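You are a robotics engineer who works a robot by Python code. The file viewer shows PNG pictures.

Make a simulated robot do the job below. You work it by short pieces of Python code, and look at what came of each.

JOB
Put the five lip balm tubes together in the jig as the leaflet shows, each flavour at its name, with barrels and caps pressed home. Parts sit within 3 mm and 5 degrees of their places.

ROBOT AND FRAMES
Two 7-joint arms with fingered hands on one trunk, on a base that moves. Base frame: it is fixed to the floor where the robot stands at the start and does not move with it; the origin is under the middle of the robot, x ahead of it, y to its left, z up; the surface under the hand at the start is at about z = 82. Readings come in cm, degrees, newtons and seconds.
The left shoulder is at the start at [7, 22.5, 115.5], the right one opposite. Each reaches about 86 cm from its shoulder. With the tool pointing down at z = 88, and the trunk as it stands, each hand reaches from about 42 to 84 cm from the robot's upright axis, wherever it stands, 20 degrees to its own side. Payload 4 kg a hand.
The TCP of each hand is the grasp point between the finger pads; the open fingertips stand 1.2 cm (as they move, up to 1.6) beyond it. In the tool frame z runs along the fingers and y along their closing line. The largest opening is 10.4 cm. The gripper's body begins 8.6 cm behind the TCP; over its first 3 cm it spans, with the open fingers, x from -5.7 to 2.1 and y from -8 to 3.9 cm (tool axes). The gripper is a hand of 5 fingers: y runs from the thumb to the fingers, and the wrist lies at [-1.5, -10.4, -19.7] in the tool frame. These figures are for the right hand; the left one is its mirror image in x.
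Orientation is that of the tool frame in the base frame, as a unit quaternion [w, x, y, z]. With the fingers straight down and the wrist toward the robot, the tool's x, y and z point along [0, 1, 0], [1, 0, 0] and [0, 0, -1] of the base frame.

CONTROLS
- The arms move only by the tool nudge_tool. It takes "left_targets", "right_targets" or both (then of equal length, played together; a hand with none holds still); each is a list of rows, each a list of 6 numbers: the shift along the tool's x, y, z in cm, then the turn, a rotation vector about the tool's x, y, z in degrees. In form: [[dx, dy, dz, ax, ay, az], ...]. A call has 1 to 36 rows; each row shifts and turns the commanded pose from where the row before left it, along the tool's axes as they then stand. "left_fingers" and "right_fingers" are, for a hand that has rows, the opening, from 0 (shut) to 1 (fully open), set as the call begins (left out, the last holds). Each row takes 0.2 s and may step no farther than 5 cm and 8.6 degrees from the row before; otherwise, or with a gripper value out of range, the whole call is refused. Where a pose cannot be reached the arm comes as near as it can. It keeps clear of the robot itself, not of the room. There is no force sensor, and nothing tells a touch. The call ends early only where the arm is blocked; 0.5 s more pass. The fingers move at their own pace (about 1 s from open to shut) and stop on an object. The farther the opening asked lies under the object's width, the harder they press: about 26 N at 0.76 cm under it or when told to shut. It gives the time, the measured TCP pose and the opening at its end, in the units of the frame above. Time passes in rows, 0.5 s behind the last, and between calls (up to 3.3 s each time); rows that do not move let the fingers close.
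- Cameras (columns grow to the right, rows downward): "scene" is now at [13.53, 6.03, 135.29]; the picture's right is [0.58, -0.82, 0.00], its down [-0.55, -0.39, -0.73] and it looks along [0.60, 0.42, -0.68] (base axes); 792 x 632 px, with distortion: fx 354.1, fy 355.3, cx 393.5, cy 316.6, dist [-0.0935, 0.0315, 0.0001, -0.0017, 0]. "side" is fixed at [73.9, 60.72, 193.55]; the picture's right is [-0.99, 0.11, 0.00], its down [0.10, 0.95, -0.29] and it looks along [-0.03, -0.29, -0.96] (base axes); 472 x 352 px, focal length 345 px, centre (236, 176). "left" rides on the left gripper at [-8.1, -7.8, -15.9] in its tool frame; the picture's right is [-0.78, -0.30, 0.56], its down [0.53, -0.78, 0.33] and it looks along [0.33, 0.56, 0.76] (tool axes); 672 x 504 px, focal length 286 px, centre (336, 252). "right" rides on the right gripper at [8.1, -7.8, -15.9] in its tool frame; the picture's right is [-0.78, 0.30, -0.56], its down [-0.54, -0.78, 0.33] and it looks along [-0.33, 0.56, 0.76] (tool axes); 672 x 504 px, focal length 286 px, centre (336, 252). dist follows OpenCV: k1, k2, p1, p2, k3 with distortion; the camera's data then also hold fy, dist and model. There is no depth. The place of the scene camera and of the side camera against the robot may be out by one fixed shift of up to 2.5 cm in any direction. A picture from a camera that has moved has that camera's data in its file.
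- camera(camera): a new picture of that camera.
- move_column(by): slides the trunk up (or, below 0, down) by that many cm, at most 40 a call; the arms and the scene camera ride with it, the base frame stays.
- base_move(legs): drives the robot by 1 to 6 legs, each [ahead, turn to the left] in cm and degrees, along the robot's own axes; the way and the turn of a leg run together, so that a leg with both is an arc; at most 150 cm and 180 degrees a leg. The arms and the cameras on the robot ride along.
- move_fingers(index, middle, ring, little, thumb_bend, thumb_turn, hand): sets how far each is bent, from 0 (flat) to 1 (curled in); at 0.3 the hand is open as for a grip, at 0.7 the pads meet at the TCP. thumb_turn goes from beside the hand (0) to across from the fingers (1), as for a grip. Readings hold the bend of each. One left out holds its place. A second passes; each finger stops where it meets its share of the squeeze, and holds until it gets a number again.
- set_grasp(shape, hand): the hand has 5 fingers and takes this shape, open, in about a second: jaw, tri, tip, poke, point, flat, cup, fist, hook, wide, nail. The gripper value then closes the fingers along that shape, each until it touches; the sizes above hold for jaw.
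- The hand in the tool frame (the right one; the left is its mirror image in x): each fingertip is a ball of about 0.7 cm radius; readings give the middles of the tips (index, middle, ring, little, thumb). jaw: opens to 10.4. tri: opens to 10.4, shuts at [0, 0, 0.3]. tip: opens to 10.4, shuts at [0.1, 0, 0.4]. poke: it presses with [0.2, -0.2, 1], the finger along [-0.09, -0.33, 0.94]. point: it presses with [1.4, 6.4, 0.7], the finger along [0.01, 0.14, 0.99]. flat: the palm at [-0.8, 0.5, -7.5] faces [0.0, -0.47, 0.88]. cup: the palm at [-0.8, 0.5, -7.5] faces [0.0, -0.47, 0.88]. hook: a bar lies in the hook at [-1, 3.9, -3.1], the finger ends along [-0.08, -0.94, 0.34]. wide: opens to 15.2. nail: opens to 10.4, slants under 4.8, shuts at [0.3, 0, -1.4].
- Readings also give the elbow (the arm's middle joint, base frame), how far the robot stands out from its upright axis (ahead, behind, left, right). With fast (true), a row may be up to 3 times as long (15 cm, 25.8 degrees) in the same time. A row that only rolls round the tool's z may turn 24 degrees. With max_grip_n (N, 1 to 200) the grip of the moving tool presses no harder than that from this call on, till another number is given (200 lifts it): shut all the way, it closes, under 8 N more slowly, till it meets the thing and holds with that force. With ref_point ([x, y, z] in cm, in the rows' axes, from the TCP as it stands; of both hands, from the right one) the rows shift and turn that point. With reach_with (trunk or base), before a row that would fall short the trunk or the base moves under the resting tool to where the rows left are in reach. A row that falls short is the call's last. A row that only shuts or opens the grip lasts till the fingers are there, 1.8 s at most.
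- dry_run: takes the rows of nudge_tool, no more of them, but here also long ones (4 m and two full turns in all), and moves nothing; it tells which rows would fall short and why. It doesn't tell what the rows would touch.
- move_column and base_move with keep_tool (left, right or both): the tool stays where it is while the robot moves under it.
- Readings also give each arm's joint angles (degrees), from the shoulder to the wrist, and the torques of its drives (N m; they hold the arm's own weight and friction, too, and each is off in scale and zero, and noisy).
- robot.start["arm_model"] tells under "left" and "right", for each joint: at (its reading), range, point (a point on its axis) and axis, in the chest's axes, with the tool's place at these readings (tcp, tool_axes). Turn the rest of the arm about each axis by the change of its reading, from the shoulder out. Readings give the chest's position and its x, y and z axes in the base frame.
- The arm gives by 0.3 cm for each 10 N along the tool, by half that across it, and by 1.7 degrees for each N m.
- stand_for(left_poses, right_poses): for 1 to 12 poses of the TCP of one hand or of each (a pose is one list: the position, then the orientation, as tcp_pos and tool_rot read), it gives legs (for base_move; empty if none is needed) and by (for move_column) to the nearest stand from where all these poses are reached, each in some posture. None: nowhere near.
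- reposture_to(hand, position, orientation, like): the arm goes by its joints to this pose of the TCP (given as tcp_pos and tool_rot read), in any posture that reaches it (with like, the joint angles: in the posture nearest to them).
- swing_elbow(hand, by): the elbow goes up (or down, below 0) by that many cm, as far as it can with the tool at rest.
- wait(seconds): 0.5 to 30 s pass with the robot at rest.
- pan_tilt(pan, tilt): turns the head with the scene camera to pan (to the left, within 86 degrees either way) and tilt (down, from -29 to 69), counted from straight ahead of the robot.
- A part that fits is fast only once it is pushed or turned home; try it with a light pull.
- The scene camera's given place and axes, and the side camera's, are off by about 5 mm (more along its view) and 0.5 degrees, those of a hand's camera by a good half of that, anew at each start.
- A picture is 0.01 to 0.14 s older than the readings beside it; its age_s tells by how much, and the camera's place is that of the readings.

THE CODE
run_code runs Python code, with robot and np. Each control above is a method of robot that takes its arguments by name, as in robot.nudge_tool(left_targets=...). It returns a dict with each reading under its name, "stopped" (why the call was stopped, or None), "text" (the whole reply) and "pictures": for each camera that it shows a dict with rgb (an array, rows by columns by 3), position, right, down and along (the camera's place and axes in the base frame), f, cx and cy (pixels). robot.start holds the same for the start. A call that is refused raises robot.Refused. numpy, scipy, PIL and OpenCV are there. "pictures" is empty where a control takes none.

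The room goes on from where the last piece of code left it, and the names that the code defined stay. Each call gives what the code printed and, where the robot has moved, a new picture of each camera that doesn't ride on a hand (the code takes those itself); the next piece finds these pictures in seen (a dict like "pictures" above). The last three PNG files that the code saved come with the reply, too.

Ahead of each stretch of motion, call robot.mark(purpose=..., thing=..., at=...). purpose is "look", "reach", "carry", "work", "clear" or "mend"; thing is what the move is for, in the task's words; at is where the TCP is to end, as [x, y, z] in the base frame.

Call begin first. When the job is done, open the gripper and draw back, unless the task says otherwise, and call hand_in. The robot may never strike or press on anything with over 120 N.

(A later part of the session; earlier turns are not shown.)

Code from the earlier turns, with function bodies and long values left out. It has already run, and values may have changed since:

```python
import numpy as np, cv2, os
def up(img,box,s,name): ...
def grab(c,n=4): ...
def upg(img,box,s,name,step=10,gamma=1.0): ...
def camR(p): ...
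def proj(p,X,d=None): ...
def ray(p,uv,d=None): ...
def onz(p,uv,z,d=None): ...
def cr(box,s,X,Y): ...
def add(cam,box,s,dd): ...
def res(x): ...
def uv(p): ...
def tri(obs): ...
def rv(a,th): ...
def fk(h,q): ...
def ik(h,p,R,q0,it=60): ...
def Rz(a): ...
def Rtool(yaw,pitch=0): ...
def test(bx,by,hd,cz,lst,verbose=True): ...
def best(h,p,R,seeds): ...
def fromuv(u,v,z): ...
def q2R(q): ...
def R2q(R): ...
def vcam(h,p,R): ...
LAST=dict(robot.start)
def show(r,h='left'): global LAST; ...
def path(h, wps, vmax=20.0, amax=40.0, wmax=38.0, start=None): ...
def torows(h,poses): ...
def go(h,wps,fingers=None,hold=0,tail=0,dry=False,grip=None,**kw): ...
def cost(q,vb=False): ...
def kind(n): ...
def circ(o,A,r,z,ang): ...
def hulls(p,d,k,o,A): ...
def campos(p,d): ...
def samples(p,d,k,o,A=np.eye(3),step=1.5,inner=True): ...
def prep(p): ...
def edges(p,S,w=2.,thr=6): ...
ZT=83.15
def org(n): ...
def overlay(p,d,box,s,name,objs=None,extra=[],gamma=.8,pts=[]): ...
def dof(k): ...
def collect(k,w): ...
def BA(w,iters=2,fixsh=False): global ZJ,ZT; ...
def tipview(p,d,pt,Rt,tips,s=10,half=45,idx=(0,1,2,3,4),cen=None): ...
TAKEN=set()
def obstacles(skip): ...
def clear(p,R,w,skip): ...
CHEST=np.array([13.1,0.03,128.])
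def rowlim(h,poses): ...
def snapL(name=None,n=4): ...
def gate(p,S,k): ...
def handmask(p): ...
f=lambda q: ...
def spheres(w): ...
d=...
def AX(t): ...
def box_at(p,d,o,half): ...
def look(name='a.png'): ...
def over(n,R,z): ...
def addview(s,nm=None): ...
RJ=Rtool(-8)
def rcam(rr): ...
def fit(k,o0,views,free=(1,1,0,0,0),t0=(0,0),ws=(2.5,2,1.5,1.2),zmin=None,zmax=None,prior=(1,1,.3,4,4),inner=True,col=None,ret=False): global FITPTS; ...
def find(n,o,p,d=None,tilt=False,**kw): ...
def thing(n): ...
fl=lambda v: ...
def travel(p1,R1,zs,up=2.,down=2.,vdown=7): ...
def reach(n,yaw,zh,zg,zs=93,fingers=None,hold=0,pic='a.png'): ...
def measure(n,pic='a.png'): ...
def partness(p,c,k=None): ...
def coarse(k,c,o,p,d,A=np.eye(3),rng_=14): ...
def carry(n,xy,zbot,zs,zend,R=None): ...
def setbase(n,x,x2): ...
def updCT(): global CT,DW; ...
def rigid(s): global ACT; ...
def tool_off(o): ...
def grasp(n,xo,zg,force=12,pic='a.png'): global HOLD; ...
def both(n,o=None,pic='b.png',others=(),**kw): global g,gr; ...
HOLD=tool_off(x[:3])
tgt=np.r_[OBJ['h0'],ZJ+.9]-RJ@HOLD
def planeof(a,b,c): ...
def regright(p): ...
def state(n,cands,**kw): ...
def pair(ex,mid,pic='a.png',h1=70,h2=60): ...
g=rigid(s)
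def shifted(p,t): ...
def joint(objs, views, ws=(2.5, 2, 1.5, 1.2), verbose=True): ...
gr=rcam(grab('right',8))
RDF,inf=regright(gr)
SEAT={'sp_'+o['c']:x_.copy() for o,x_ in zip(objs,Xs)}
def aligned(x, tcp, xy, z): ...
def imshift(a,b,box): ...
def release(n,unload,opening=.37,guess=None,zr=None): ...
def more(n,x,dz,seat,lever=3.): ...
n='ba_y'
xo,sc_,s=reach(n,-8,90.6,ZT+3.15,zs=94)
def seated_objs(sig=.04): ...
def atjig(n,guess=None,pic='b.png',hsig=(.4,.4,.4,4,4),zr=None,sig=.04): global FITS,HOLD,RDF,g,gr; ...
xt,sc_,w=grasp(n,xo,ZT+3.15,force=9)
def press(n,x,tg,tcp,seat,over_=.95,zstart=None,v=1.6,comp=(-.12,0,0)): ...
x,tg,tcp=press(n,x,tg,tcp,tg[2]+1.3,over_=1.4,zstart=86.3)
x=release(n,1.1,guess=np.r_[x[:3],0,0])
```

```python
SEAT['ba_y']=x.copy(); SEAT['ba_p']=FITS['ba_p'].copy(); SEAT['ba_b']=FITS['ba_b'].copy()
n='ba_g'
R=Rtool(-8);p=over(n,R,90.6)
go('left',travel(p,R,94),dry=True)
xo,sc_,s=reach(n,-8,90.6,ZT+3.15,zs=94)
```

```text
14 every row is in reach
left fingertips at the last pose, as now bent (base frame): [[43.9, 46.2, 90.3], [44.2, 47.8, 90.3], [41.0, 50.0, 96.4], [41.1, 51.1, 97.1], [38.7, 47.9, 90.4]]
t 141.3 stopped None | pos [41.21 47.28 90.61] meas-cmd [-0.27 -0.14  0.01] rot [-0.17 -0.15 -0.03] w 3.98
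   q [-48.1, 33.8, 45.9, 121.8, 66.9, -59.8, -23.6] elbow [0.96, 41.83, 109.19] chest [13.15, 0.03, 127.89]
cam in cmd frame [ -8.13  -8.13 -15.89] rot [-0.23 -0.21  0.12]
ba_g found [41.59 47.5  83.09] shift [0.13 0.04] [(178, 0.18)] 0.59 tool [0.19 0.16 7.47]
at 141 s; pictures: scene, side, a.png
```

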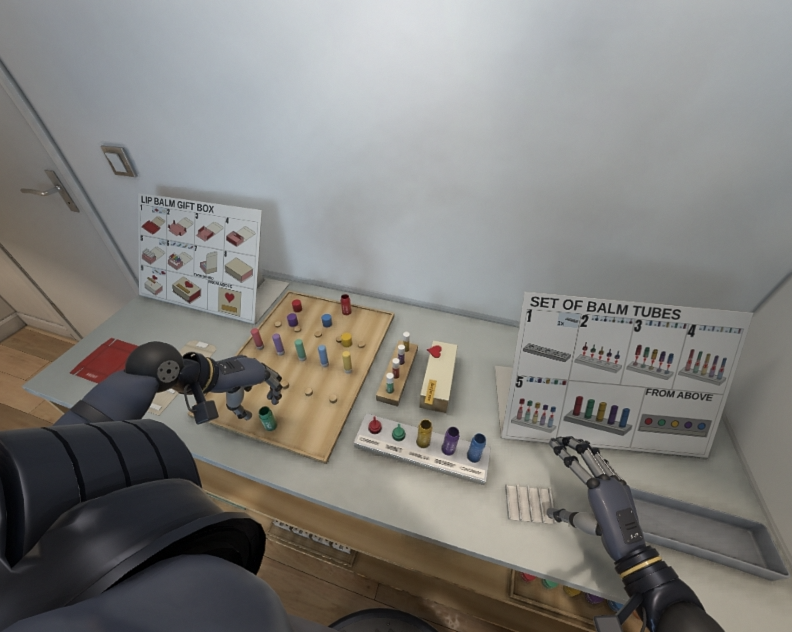

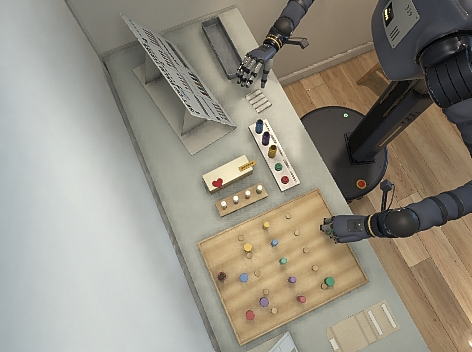

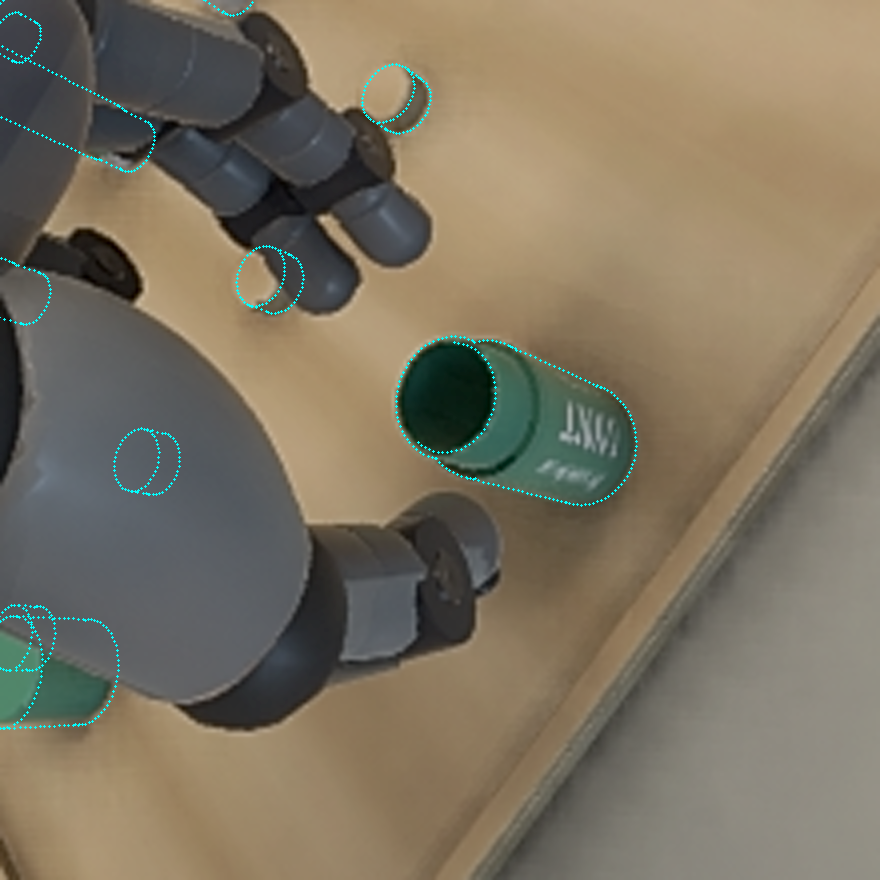

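```python
xt,sc_,w=grasp(n,xo,ZT+3.15,force=9)
assert 1.8<w<2.7 and np.abs(xt[3:]).max()<3 and np.abs(HOLD[:2]).max()<.4
carry(n,SEAT['sp_g'][:2]+[.15,0],86.7,94.5,85.2)
x,tg,tcp=atjig(n)
```

```text
t 142.8 stopped None | pos [41.58 47.52 86.21] meas-cmd [-0.14 -0.01 -0.03] rot [-0.17 -0.15  0.13] w 3.98
   q [-45.6, 32.6, 39.7, 116.0, 64.7, -55.0, -27.6] elbow [1.82, 41.3, 107.75] chest [13.15, 0.02, 127.89]
t 144.3 stopped None | pos [41.57 47.5  86.23] meas-cmd [-0.15 -0.03 -0.01] rot [-0.17 -0.15  0.13] w 2.16
   q [-45.6, 32.6, 39.8, 116.0, 64.7, -55.0, -27.6] elbow [1.94, 41.39, 107.97] chest [13.15, 0.02, 127.89]
cam in cmd frame [ -8.13  -8.06 -15.94] rot [-0.2  -0.09  0.14]
ba_g held [-0.11 -0.17  3.13] tilt [0.19 0.74] [(166, 0.14)] 0.45 tips [[-0.74, 1.59, 0.43], [0.87, 1.38, 0.42], [-0.01, -2.02, 0.26]]
t 147.6 stopped None | pos [55.13 24.24 90.29] meas-cmd [-0.08 -0.2   0.46] rot [-0.17 -0.15 -0.03] w 1.84
   q [-7.0, 35.2, -10.0, 129.3, 21.6, -75.4, 21.8] elbow [18.76, 41.35, 100.55] chest [13.12, 0.02, 127.88]
cam in cmd frame [ -8.22  -8.03 -16.26] rot [-0.12 -0.26  0.15]
ba_g pose [54.8  24.23 86.96  1.64  0.93] target [54.86 24.34 83.92  0.    0.  ] rel [-0.06 -0.11  3.04] tcp [55.08 24.26 90.11] in tool [-0.06 -0.29  3.15] shift [-0.07 -0.07  0.08]
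  moved {'sp_r': [-0.01, -0.01, 0.01, 0.0, 0.0], 'sp_g': [-0.01, -0.01, -0.01, 0.0, 0.0], 'ba_b': [-0.0, -0.01, -0.0, 0.12, 0.48], 'ba_p': [0.01, 0.02, -0.01, 0.53, 1.94], 'ba_y': [-0.01, 0.01, 0.0, 0.14, 0.93]}
at 148 s; pictures: scene, side, a.png, b.png
```

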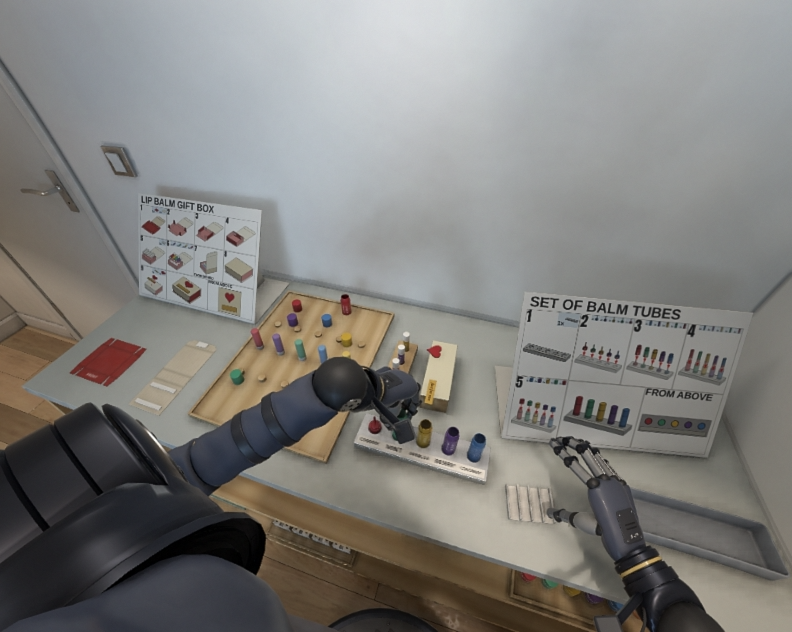

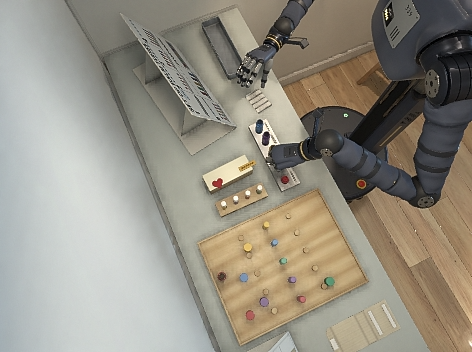

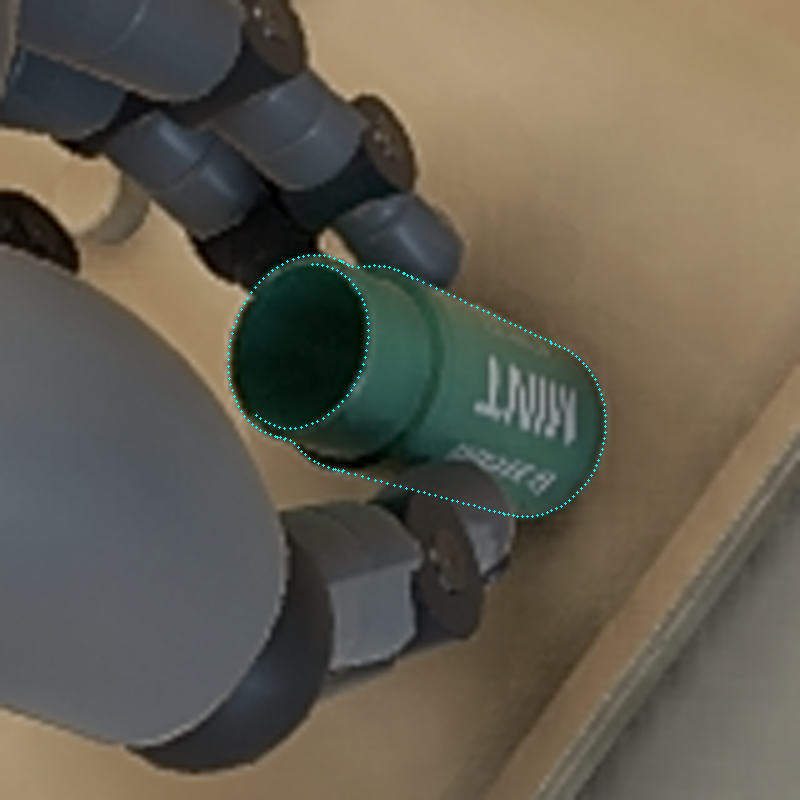

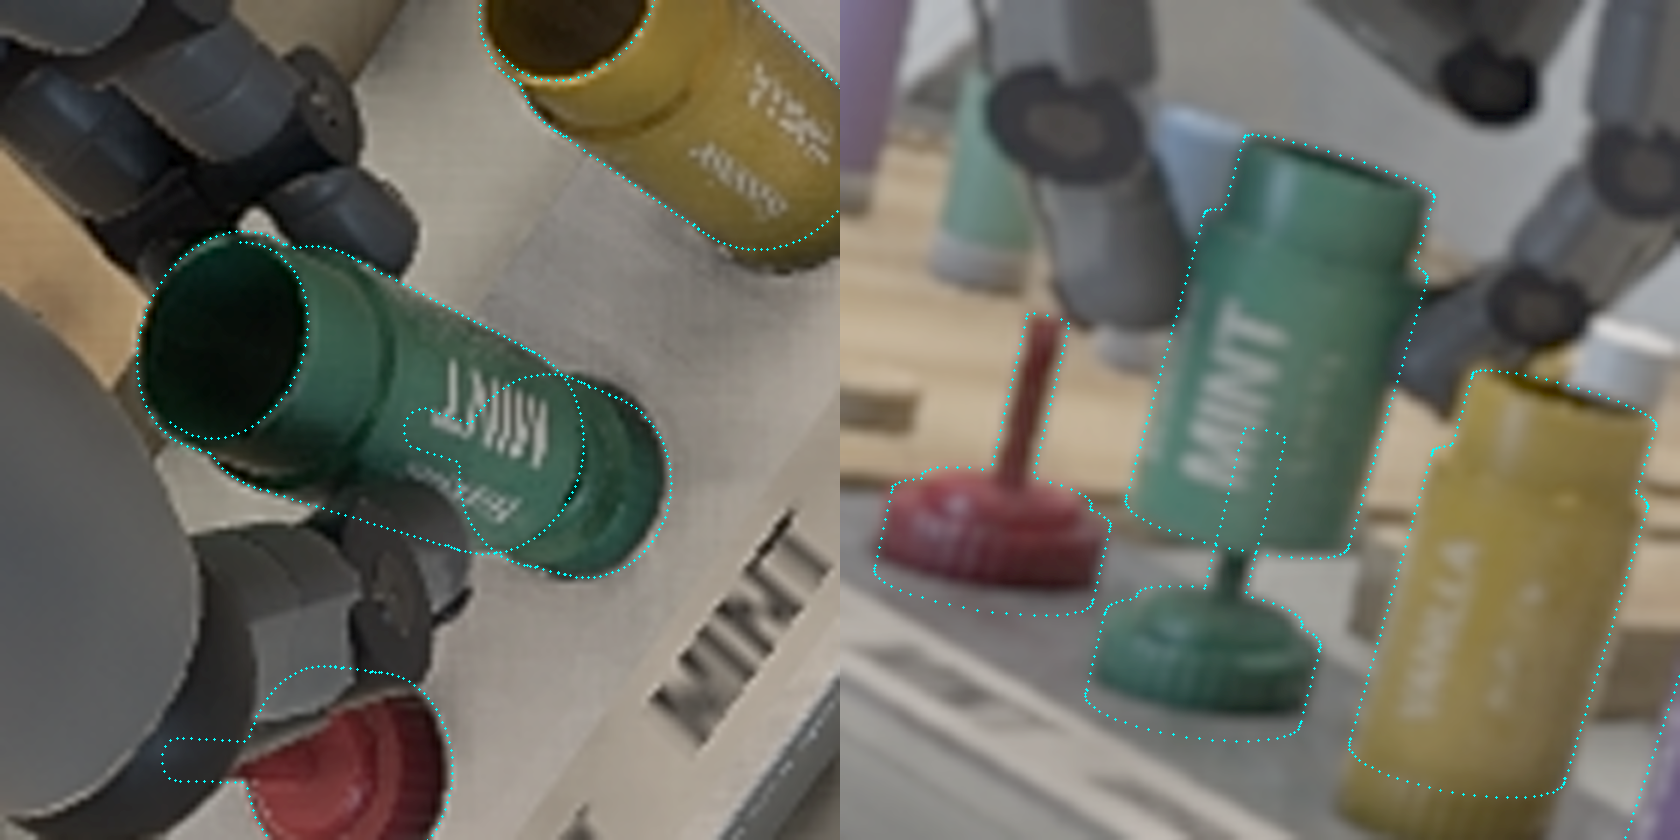

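```python
x,tg,tcp=press(n,x,tg,tcp,tg[2]+1.3,over_=1.3,zstart=86.35,comp=(-.17,.06,0))
```

```text
t 150.2 stopped None | pos [55.04 24.52 88.08] meas-cmd [-0.   -0.18  1.28] rot [-0.21 -1.14  0.06] w 1.66
   q [-10.9, 34.9, -8.9, 126.5, 21.3, -67.5, 20.6] elbow [16.98, 41.17, 100.89] chest [12.79, -0.29, 127.92]
torques [-1.35, 5.56, -0.24, -2.4, -0.36, -1.39, -0.29] [[-1.03, 1.38, 0.41], [1.3, 1.08, 0.26], [2.56, -0.43, -6.52], [3.67, -0.52, -6.98], [0.0, -1.71, 0.13]]
cam in cmd frame [ -8.23  -8.24 -17.09] rot [-0.25 -1.04  0.11]
ba_g pose [54.81 24.29 85.19 -1.04  1.43] target [54.87 24.35 83.93  0.    0.  ] rel [-0.06 -0.06  1.26] tcp [55.   24.48 87.92] in tool [-0.14 -0.26  2.72] shift [ 0.01 -0.13  0.36]
  moved {'sp_r': [-0.01, -0.02, -0.01, 0.0, 0.0], 'sp_g': [0.0, 0.0, 0.0, 0.0, 0.0], 'ba_b': [0.01, 0.02, -0.01, 0.01, 0.49], 'ba_p': [0.02, 0.05, -0.02, 0.48, 1.88], 'ba_y': [-0.04, 0.02, 0.03, 0.04, 1.25]}
at 150 s; pictures: scene, side, b.png
```

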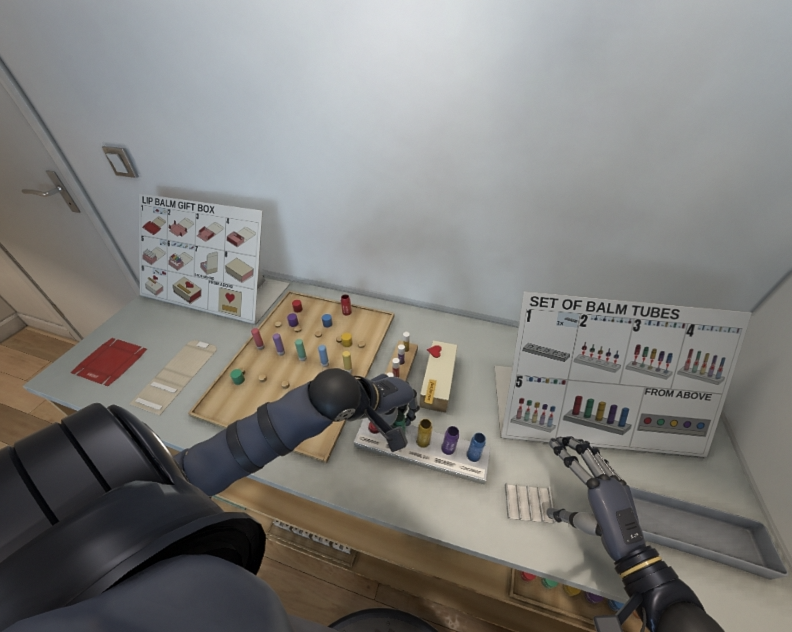

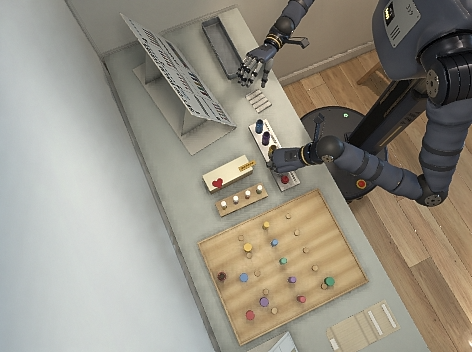

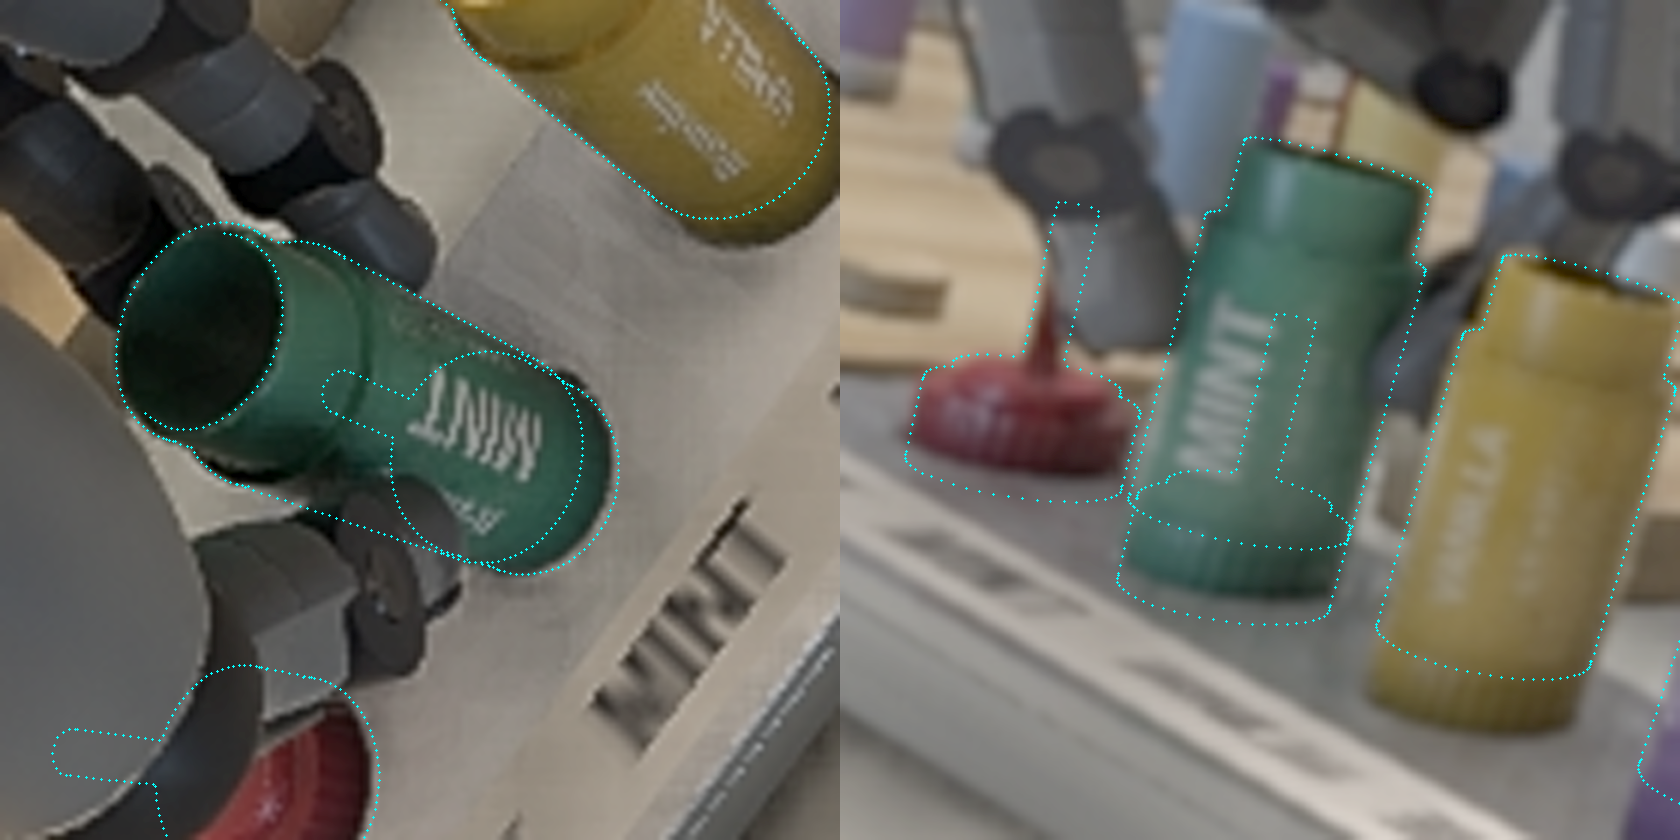

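```python
x=release(n,1.1,guess=np.r_[x[:3],0,0]); SEAT[n]=x.copy()
print(LAST.keys() if isinstance(LAST,dict) else type(LAST))
q0=[-10.9, 34.9, -8.9, 126.5, 21.3, -67.5, 20.6]
n='ba_r'
for yaw in (10,20,30,40):
    R=Rtool(yaw)
    for z in (ZT+3.15,90.6,94.5):
        p=over(n,R,z);q,e,m=ik('left',p-CHEST,R,[10,30,-10,60,10,-20,0]);print(yaw,z,q.round(0),round(e,2),round(m,1))
    go('left',travel(over(n,R,90.6),R,94)+[(over(n,R,ZT+3.15),R,0,5)],dry=True)
```

```text
t 151.1 stopped None | pos [55.01 24.59 88.34] meas-cmd [-0.03 -0.11  0.44] rot [-0.16 -0.33  0.05] w 1.59
   q [-10.4, 35.1, -8.8, 126.9, 21.9, -68.9, 20.8] elbow [17.13, 41.54, 100.76] chest [13.04, -0.08, 128.03]
t 152.6 stopped None | pos [54.93 24.74 88.08] meas-cmd [-0.11  0.04  0.18] rot [ 0.01 -0.34  0.14] w 3.7
   q [-10.5, 35.1, -8.9, 126.6, 21.7, -68.7, 20.7] elbow [17.13, 41.54, 100.76] chest [13.06, -0.05, 128.06]
cam in cmd frame [ -8.13  -7.95 -16.04] rot [-0.02 -0.29  0.13]
ba_g pose [54.86 24.33 85.23 -0.96  1.3 ] target [54.87 24.35 83.93  0.    0.  ] rel [-0.01 -0.02  1.3 ] tcp [55.04 24.68 87.93] in tool [-0.31 -0.2   2.7 ] shift [-0.02  0.03 -0.05]
  moved {'sp_r': [-0.02, -0.02, -0.01, 0.0, 0.0], 'sp_g': [0.0, 0.0, 0.0, 0.0, 0.0], 'ba_b': [0.0, 0.0, -0.0, 0.02, 0.56], 'ba_p': [0.02, 0.04, -0.02, 0.56, 1.93], 'ba_y': [-0.04, -0.0, 0.02, -0.22, 1.45]}
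dict_keys(['stopped', 'text', 'time', 'left_tcp_pos', 'left_tool_rot', 'left_grip_width', 'left_shape', 'left_bend', 'left_fingertips', 'left_joint angles', 'left_joint torques', 'left_elbow', 'right_tcp_pos', 'right_tool_rot', 'right_grip_width', 'right_shape', 'right_bend', 'right_fingertips', 'right_joint angles', 'right_joint torques', 'right_elbow', "left joints allow a turn about the tool's z of", 'trunk travel left (down, up)', 'robot x, y, heading', 'stands out', 'chest position', 'chest axes', 'head pan, tilt', 'pictures'])
10 86.24117438232675 [ 45.  42. -21.  35.  56. -46. -18.] 0.0 33.5
10 90.6 [ 44.  45. -19.  44.  53. -53. -12.] 0.02 42.4
10 94.5 [ 45.  47. -18.  50.  51. -58. -10.] 0.01 47.8
21 every row is in reach
left fingertips at the last pose, as now bent (base frame): [[79.9, 57.1, 86.0], [79.6, 58.8, 86.0], [76.2, 59.9, 92.1], [75.8, 61.0, 92.8], [74.6, 57.0, 86.1]]
20 86.24117438232675 [ 42.  39. -14.  41.  39. -48.  -2.] 0.0 39.0
20 90.6 [ 41.  42. -12.  49.  38. -55.   1.] 0.0 46.9
20 94.5 [ 42.  43. -11.  54.  37. -61.   3.] 0.0 51.8
21 every row is in reach
left fingertips at the last pose, as now bent (base frame): [[80.0, 57.6, 86.0], [79.4, 59.3, 86.0], [75.8, 59.7, 92.1], [75.2, 60.7, 92.8], [74.7, 56.6, 86.1]]
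30 86.24117438232675 [ 40.  35.  -5.  44.  23. -52.  11.] 0.0 42.0
30 90.6 [ 40.  37.  -4.  51.  23. -59.  12.] 0.0 49.4
30 94.5 [ 41.  39.  -3.  56.  23. -65.  13.] 0.0 50.0
21 every row is in reach
left fingertips at the last pose, as now bent (base frame): [[79.9, 58.0, 86.0], [79.0, 59.6, 86.0], [75.4, 59.4, 92.1], [74.7, 60.3, 92.8], [74.9, 56.2, 86.1]]
40 86.24117438232675 [ 40.  30.   4.  45.   7. -55.  20.] 0.0 42.9
40 90.6 [ 40.  32.   4.  52.   9. -63.  21.] 0.0 50.2
40 94.5 [ 42.  33.   3.  57.  10. -69.  21.] 0.01 46.4
21 every row is in reach
left fingertips at the last pose, as now bent (base frame): [[79.8, 58.5, 86.0], [78.6, 59.9, 86.0], [75.2, 59.0, 92.1], [74.2, 59.8, 92.8], [75.2, 55.8, 86.1]]
at 153 s; pictures: scene, side, b.png
```

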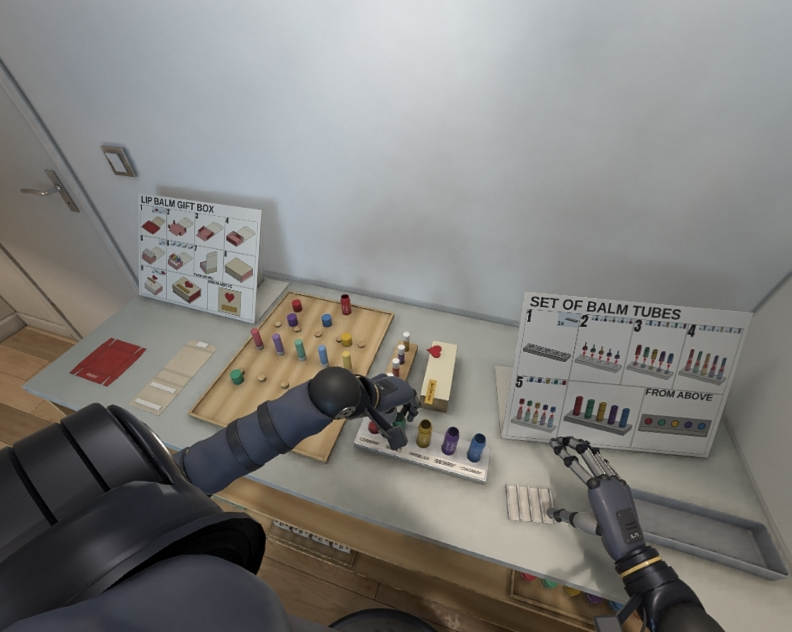

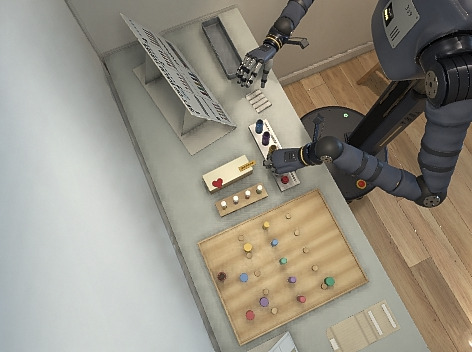

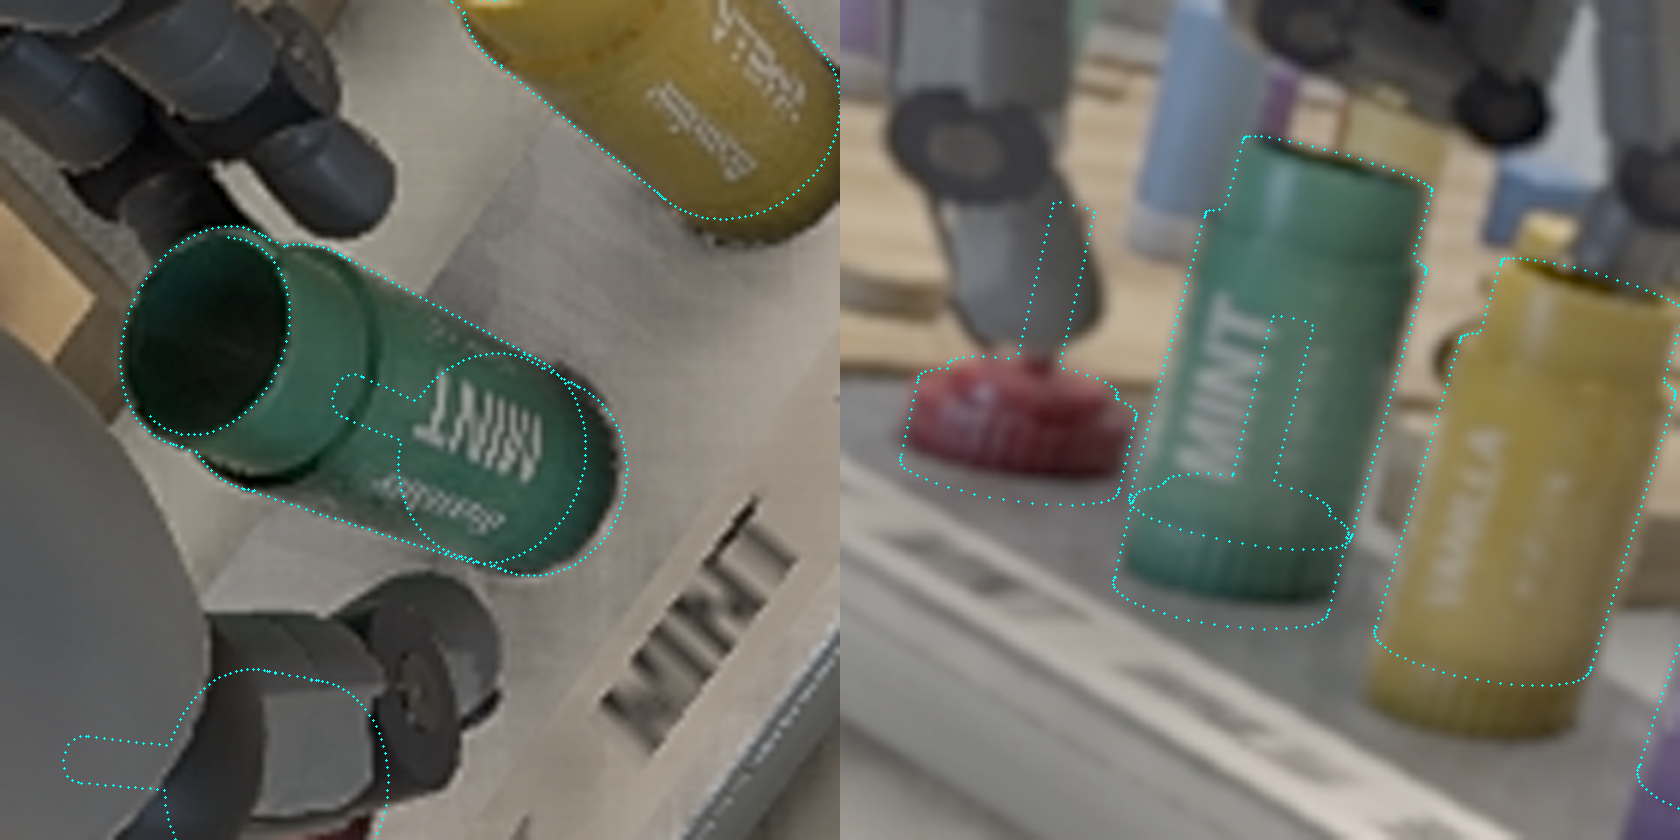

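```python
xo,sc_,s=reach(n,20,90.6,ZT+3.15,zs=94)
```

```text
t 156.2 stopped None | pos [77.29 57.55 90.71] meas-cmd [-0.   -0.    0.11] rot [-0.09  0.07 -0.3 ] w 3.7
   q [41.1, 39.7, -6.4, 48.9, 34.5, -57.1, -1.3] elbow [38.6, 43.19, 109.99] chest [13.08, -0.04, 128.06]
cam in cmd frame [ -7.95  -7.93 -16.19] rot [-0.08  0.01 -0.22]
ba_r found [77.31 57.48 83.09] shift [ 0.06 -0.09] [(175, 0.19)] 0.65 tool [-0.08 -0.02  7.64]
at 156 s; pictures: scene, side, a.png
```

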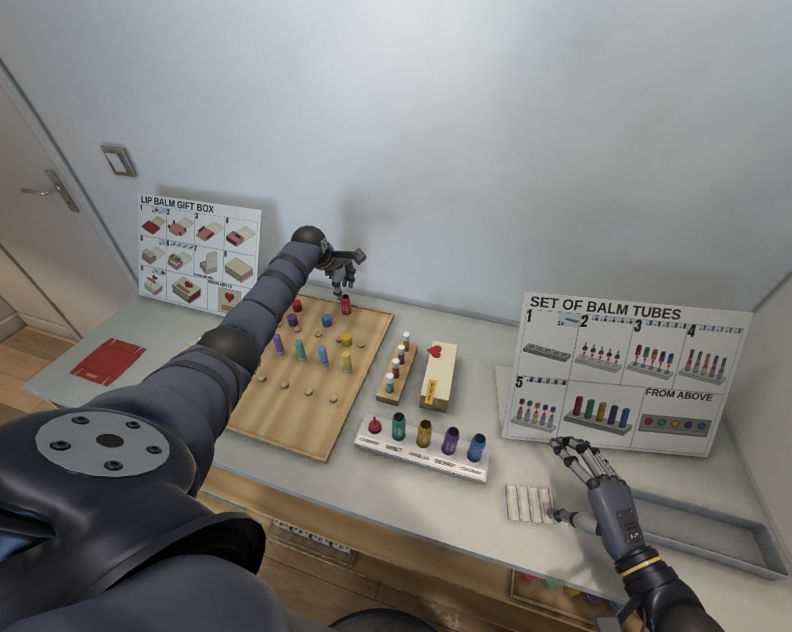

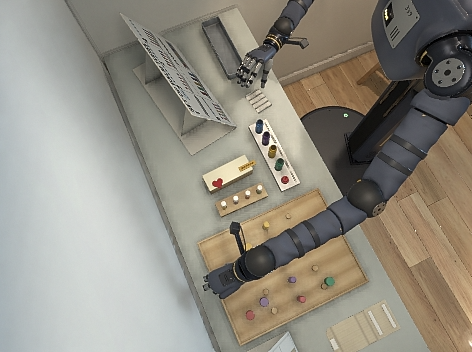

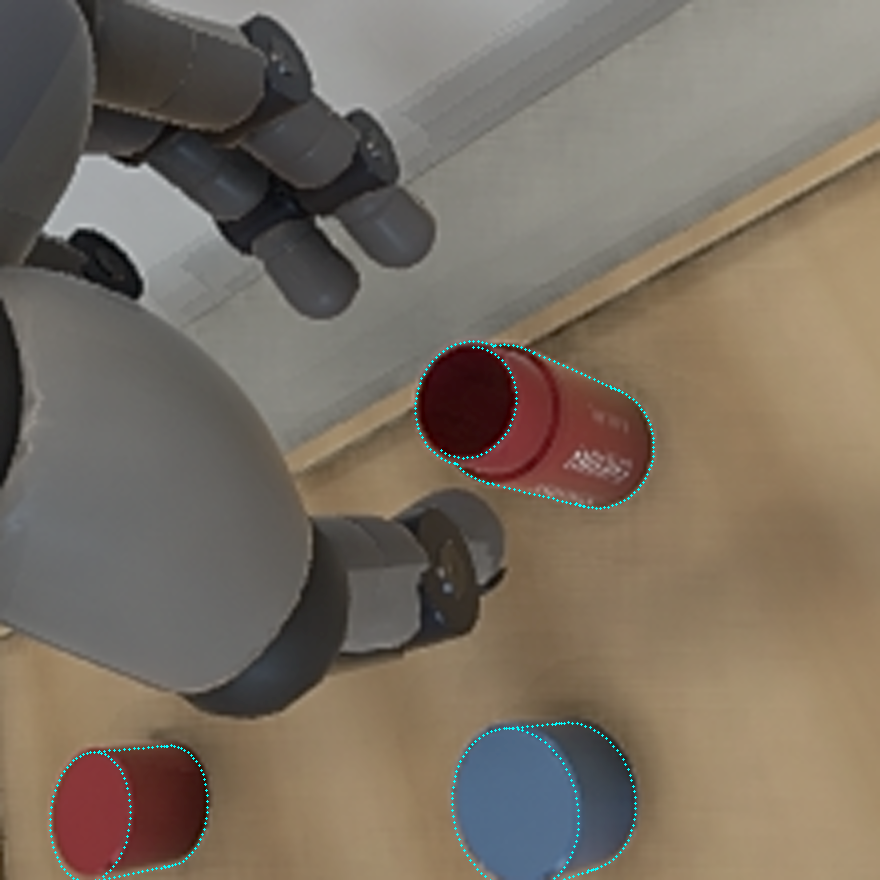

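```python
xt,sc_,w=grasp(n,xo,ZT+3.15,force=9)
assert 1.8<w<2.7 and np.abs(xt[3:]).max()<3 and np.abs(HOLD[:2]).max()<.4
tgt=np.r_[SEAT['sp_r'][:2]+[.15,0],86.7]-RJ@HOLD
d=robot.dry_run(left_targets=torows('left',path('left',travel(tgt,RJ,94.5,up=1.5,down=1.5,vdown=5))))['text'];print(d)
assert 'every row' in d
carry(n,SEAT['sp_r'][:2]+[.15,0],86.7,94.5,85.2)
x,tg,tcp=atjig(n)
```

```text
t 157.7 stopped None | pos [77.43 57.39 86.47] meas-cmd [ 0.09 -0.05  0.23] rot [-0.09  0.07 -0.3 ] w 3.7
   q [41.6, 37.1, -6.8, 41.1, 34.6, -50.2, -4.4] elbow [38.98, 42.11, 109.26] chest [13.08, -0.03, 128.06]
t 159.2 stopped None | pos [77.38 57.42 86.51] meas-cmd [ 0.04 -0.02  0.27] rot [ 0.    0.   -0.21] w 1.67
   q [41.5, 37.1, -6.8, 41.3, 34.5, -50.3, -4.3] elbow [38.98, 42.11, 109.26] chest [13.06, -0.05, 128.06]
cam in cmd frame [ -8.04  -7.86 -16.24] rot [ 0.01  0.04 -0.17]
ba_r held [ 0.24 -0.02  3.32] tilt [-1.02 -0.05] [(176, 0.19)] 0.59 tips [[-0.89, 1.41, 0.35], [0.91, 1.77, 0.48], [-0.06, -1.79, 0.28]]
Traceback (most recent call last):
  File "code77", line 3, in <module>
    assert 1.8<w<2.7 and np.abs(xt[3:]).max()<3 and np.abs(HOLD[:2]).max()<.4
           ^^^^^^^^^^^^^^^^^^^^^^^^^^^^^^^^^^^^^^^^^^^^^^^^^^^^^^^^^^^^^^^^^^
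AssertionError
at 159 s; pictures: scene, side, a.png
```

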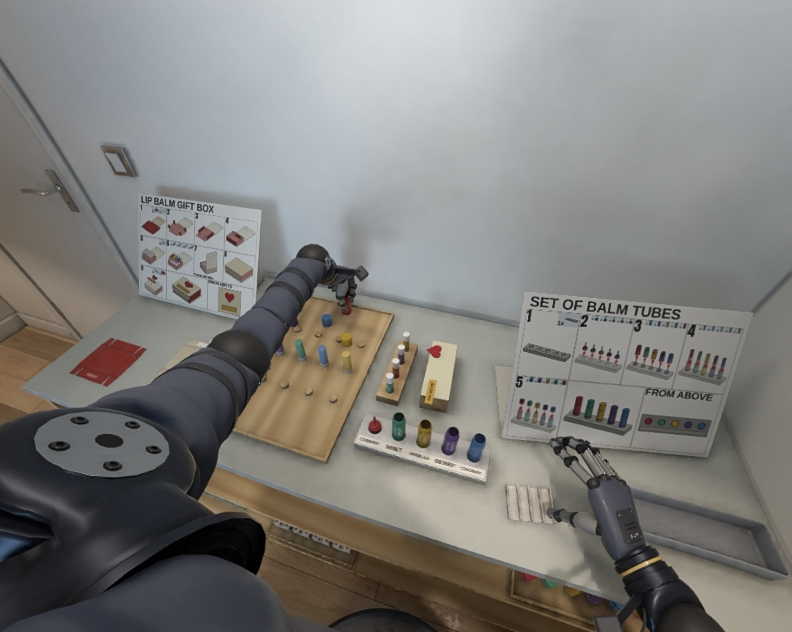

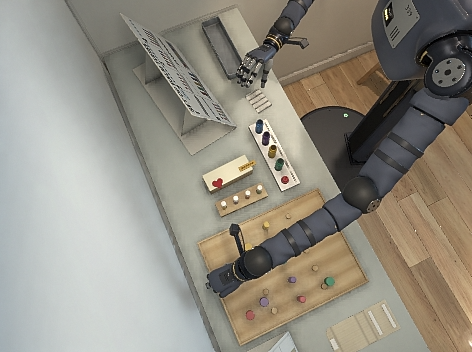

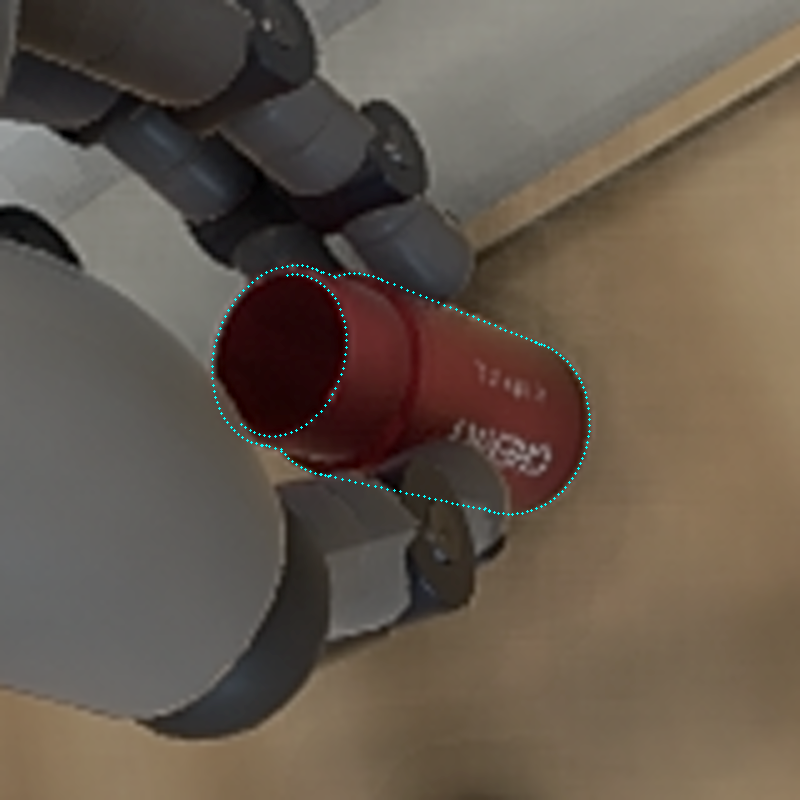

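```python
tgt=np.r_[SEAT['sp_r'][:2]+[.15,0],86.7]-RJ@HOLD
d=robot.dry_run(left_targets=torows('left',path('left',travel(tgt,RJ,94.6,up=1.5,down=1.5,vdown=5))))['text'];print(d)
assert 'every row' in d
carry(n,SEAT['sp_r'][:2]+[.15,0.05],86.6,94.6,85.2)
x,tg,tcp=atjig(n)
```

```text
every row is in reach
left fingertips at the last pose, as now bent (base frame): [[54.7, 27.7, 89.8], [55.3, 29.5, 89.8], [53.1, 31.4, 96.2], [53.2, 32.5, 96.8], [51.7, 29.1, 89.9]]
t 163.0 stopped None | pos [53.51 28.81 90.34] meas-cmd [-0.03 -0.09  0.42] rot [-0.01 -0.16  0.05] w 1.78
   q [-14.9, 39.4, 0.0, 129.8, 28.9, -70.6, 17.4] elbow [15.46, 43.6, 103.07] chest [12.93, -0.04, 127.93]
cam in cmd frame [ -8.09  -8.09 -16.25] rot [-0.03 -0.35  0.18]
ba_r pose [53.36 28.92 87.09 -3.15  1.23] target [53.39 29.07 83.95  0.    0.  ] rel [-0.02 -0.16  3.14] tcp [53.46 28.83 90.23] in tool [ 0.07 -0.13  3.14] shift [-0.01 -0.06  0.11]
  moved {'sp_r': [-0.02, -0.02, -0.01, 0.0, 0.0], 'ba_b': [-0.03, -0.02, 0.0, 0.29, 0.46], 'ba_p': [0.02, 0.02, -0.0, 0.71, 1.58], 'ba_y': [-0.02, 0.01, -0.0, 0.35, 1.0], 'ba_g': [-0.01, 0.04, -0.02, -0.5, 1.14]}
at 163 s; pictures: scene, side, b.png
```

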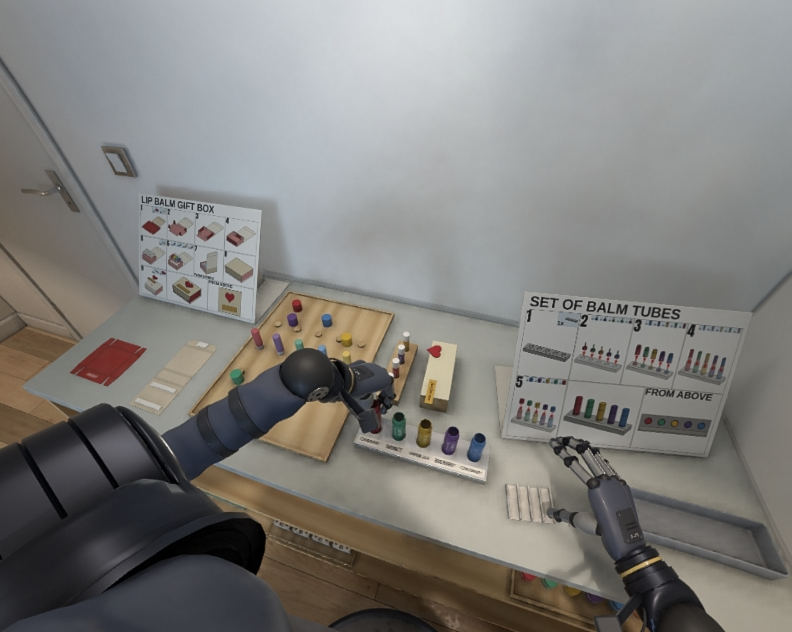

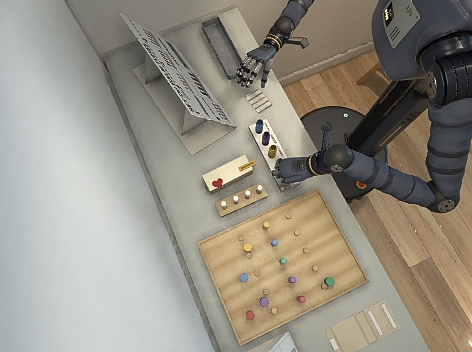

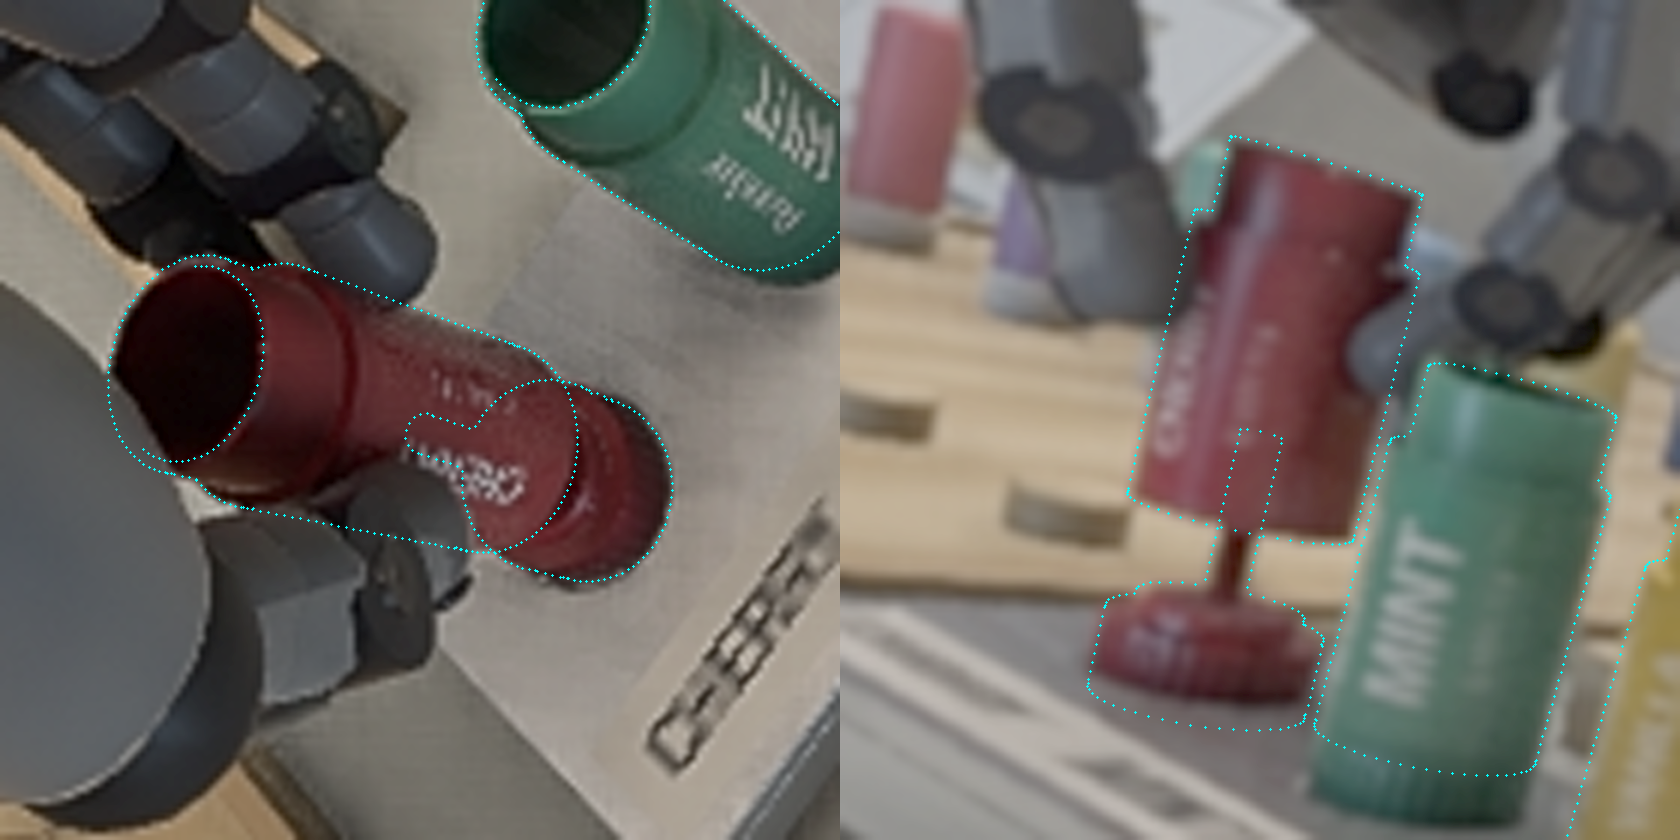

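```python
x,tg,tcp=press(n,x,tg,tcp,tg[2]+1.3,over_=1.3,zstart=86.4,comp=(-.22,0,0))
```

```text
t 165.5 stopped None | pos [53.34 28.74 88.16] meas-cmd [ 0.06 -0.14  1.39] rot [ 0.1  -1.11 -0.07] w 1.64
   q [-16.8, 37.3, -2.9, 128.3, 21.3, -66.5, 16.9] elbow [14.4, 42.39, 102.16] chest [12.87, -0.33, 127.9]
torques [-4.83, 4.85, -1.68, -2.63, 0.24, -1.72, -0.18] [[-0.85, 1.1, 0.29], [0.96, 1.61, 0.3], [2.49, -0.4, -6.5], [3.74, -0.49, -7.16], [-0.03, -1.54, 0.16]]
cam in cmd frame [ -8.25  -8.08 -17.13] rot [ 0.06 -1.08  0.03]
ba_r pose [53.31 28.99 85.23  0.1   0.76] target [53.4  29.1  83.96  0.    0.  ] rel [-0.1  -0.1   1.27] tcp [53.48 28.67 87.93] in tool [ 0.13 -0.3   2.7 ] shift [ 0.16 -0.07  0.36]
  moved {'sp_r': [0.0, 0.0, 0.0, 0.0, 0.0], 'ba_b': [0.0, -0.02, -0.01, -0.36, 0.68], 'ba_p': [0.01, 0.02, -0.04, 0.48, 1.81], 'ba_y': [-0.01, -0.01, 0.01, 0.1, 1.01], 'ba_g': [-0.03, -0.02, -0.01, -0.55, 1.3]}
at 166 s; pictures: scene, side, b.png
```

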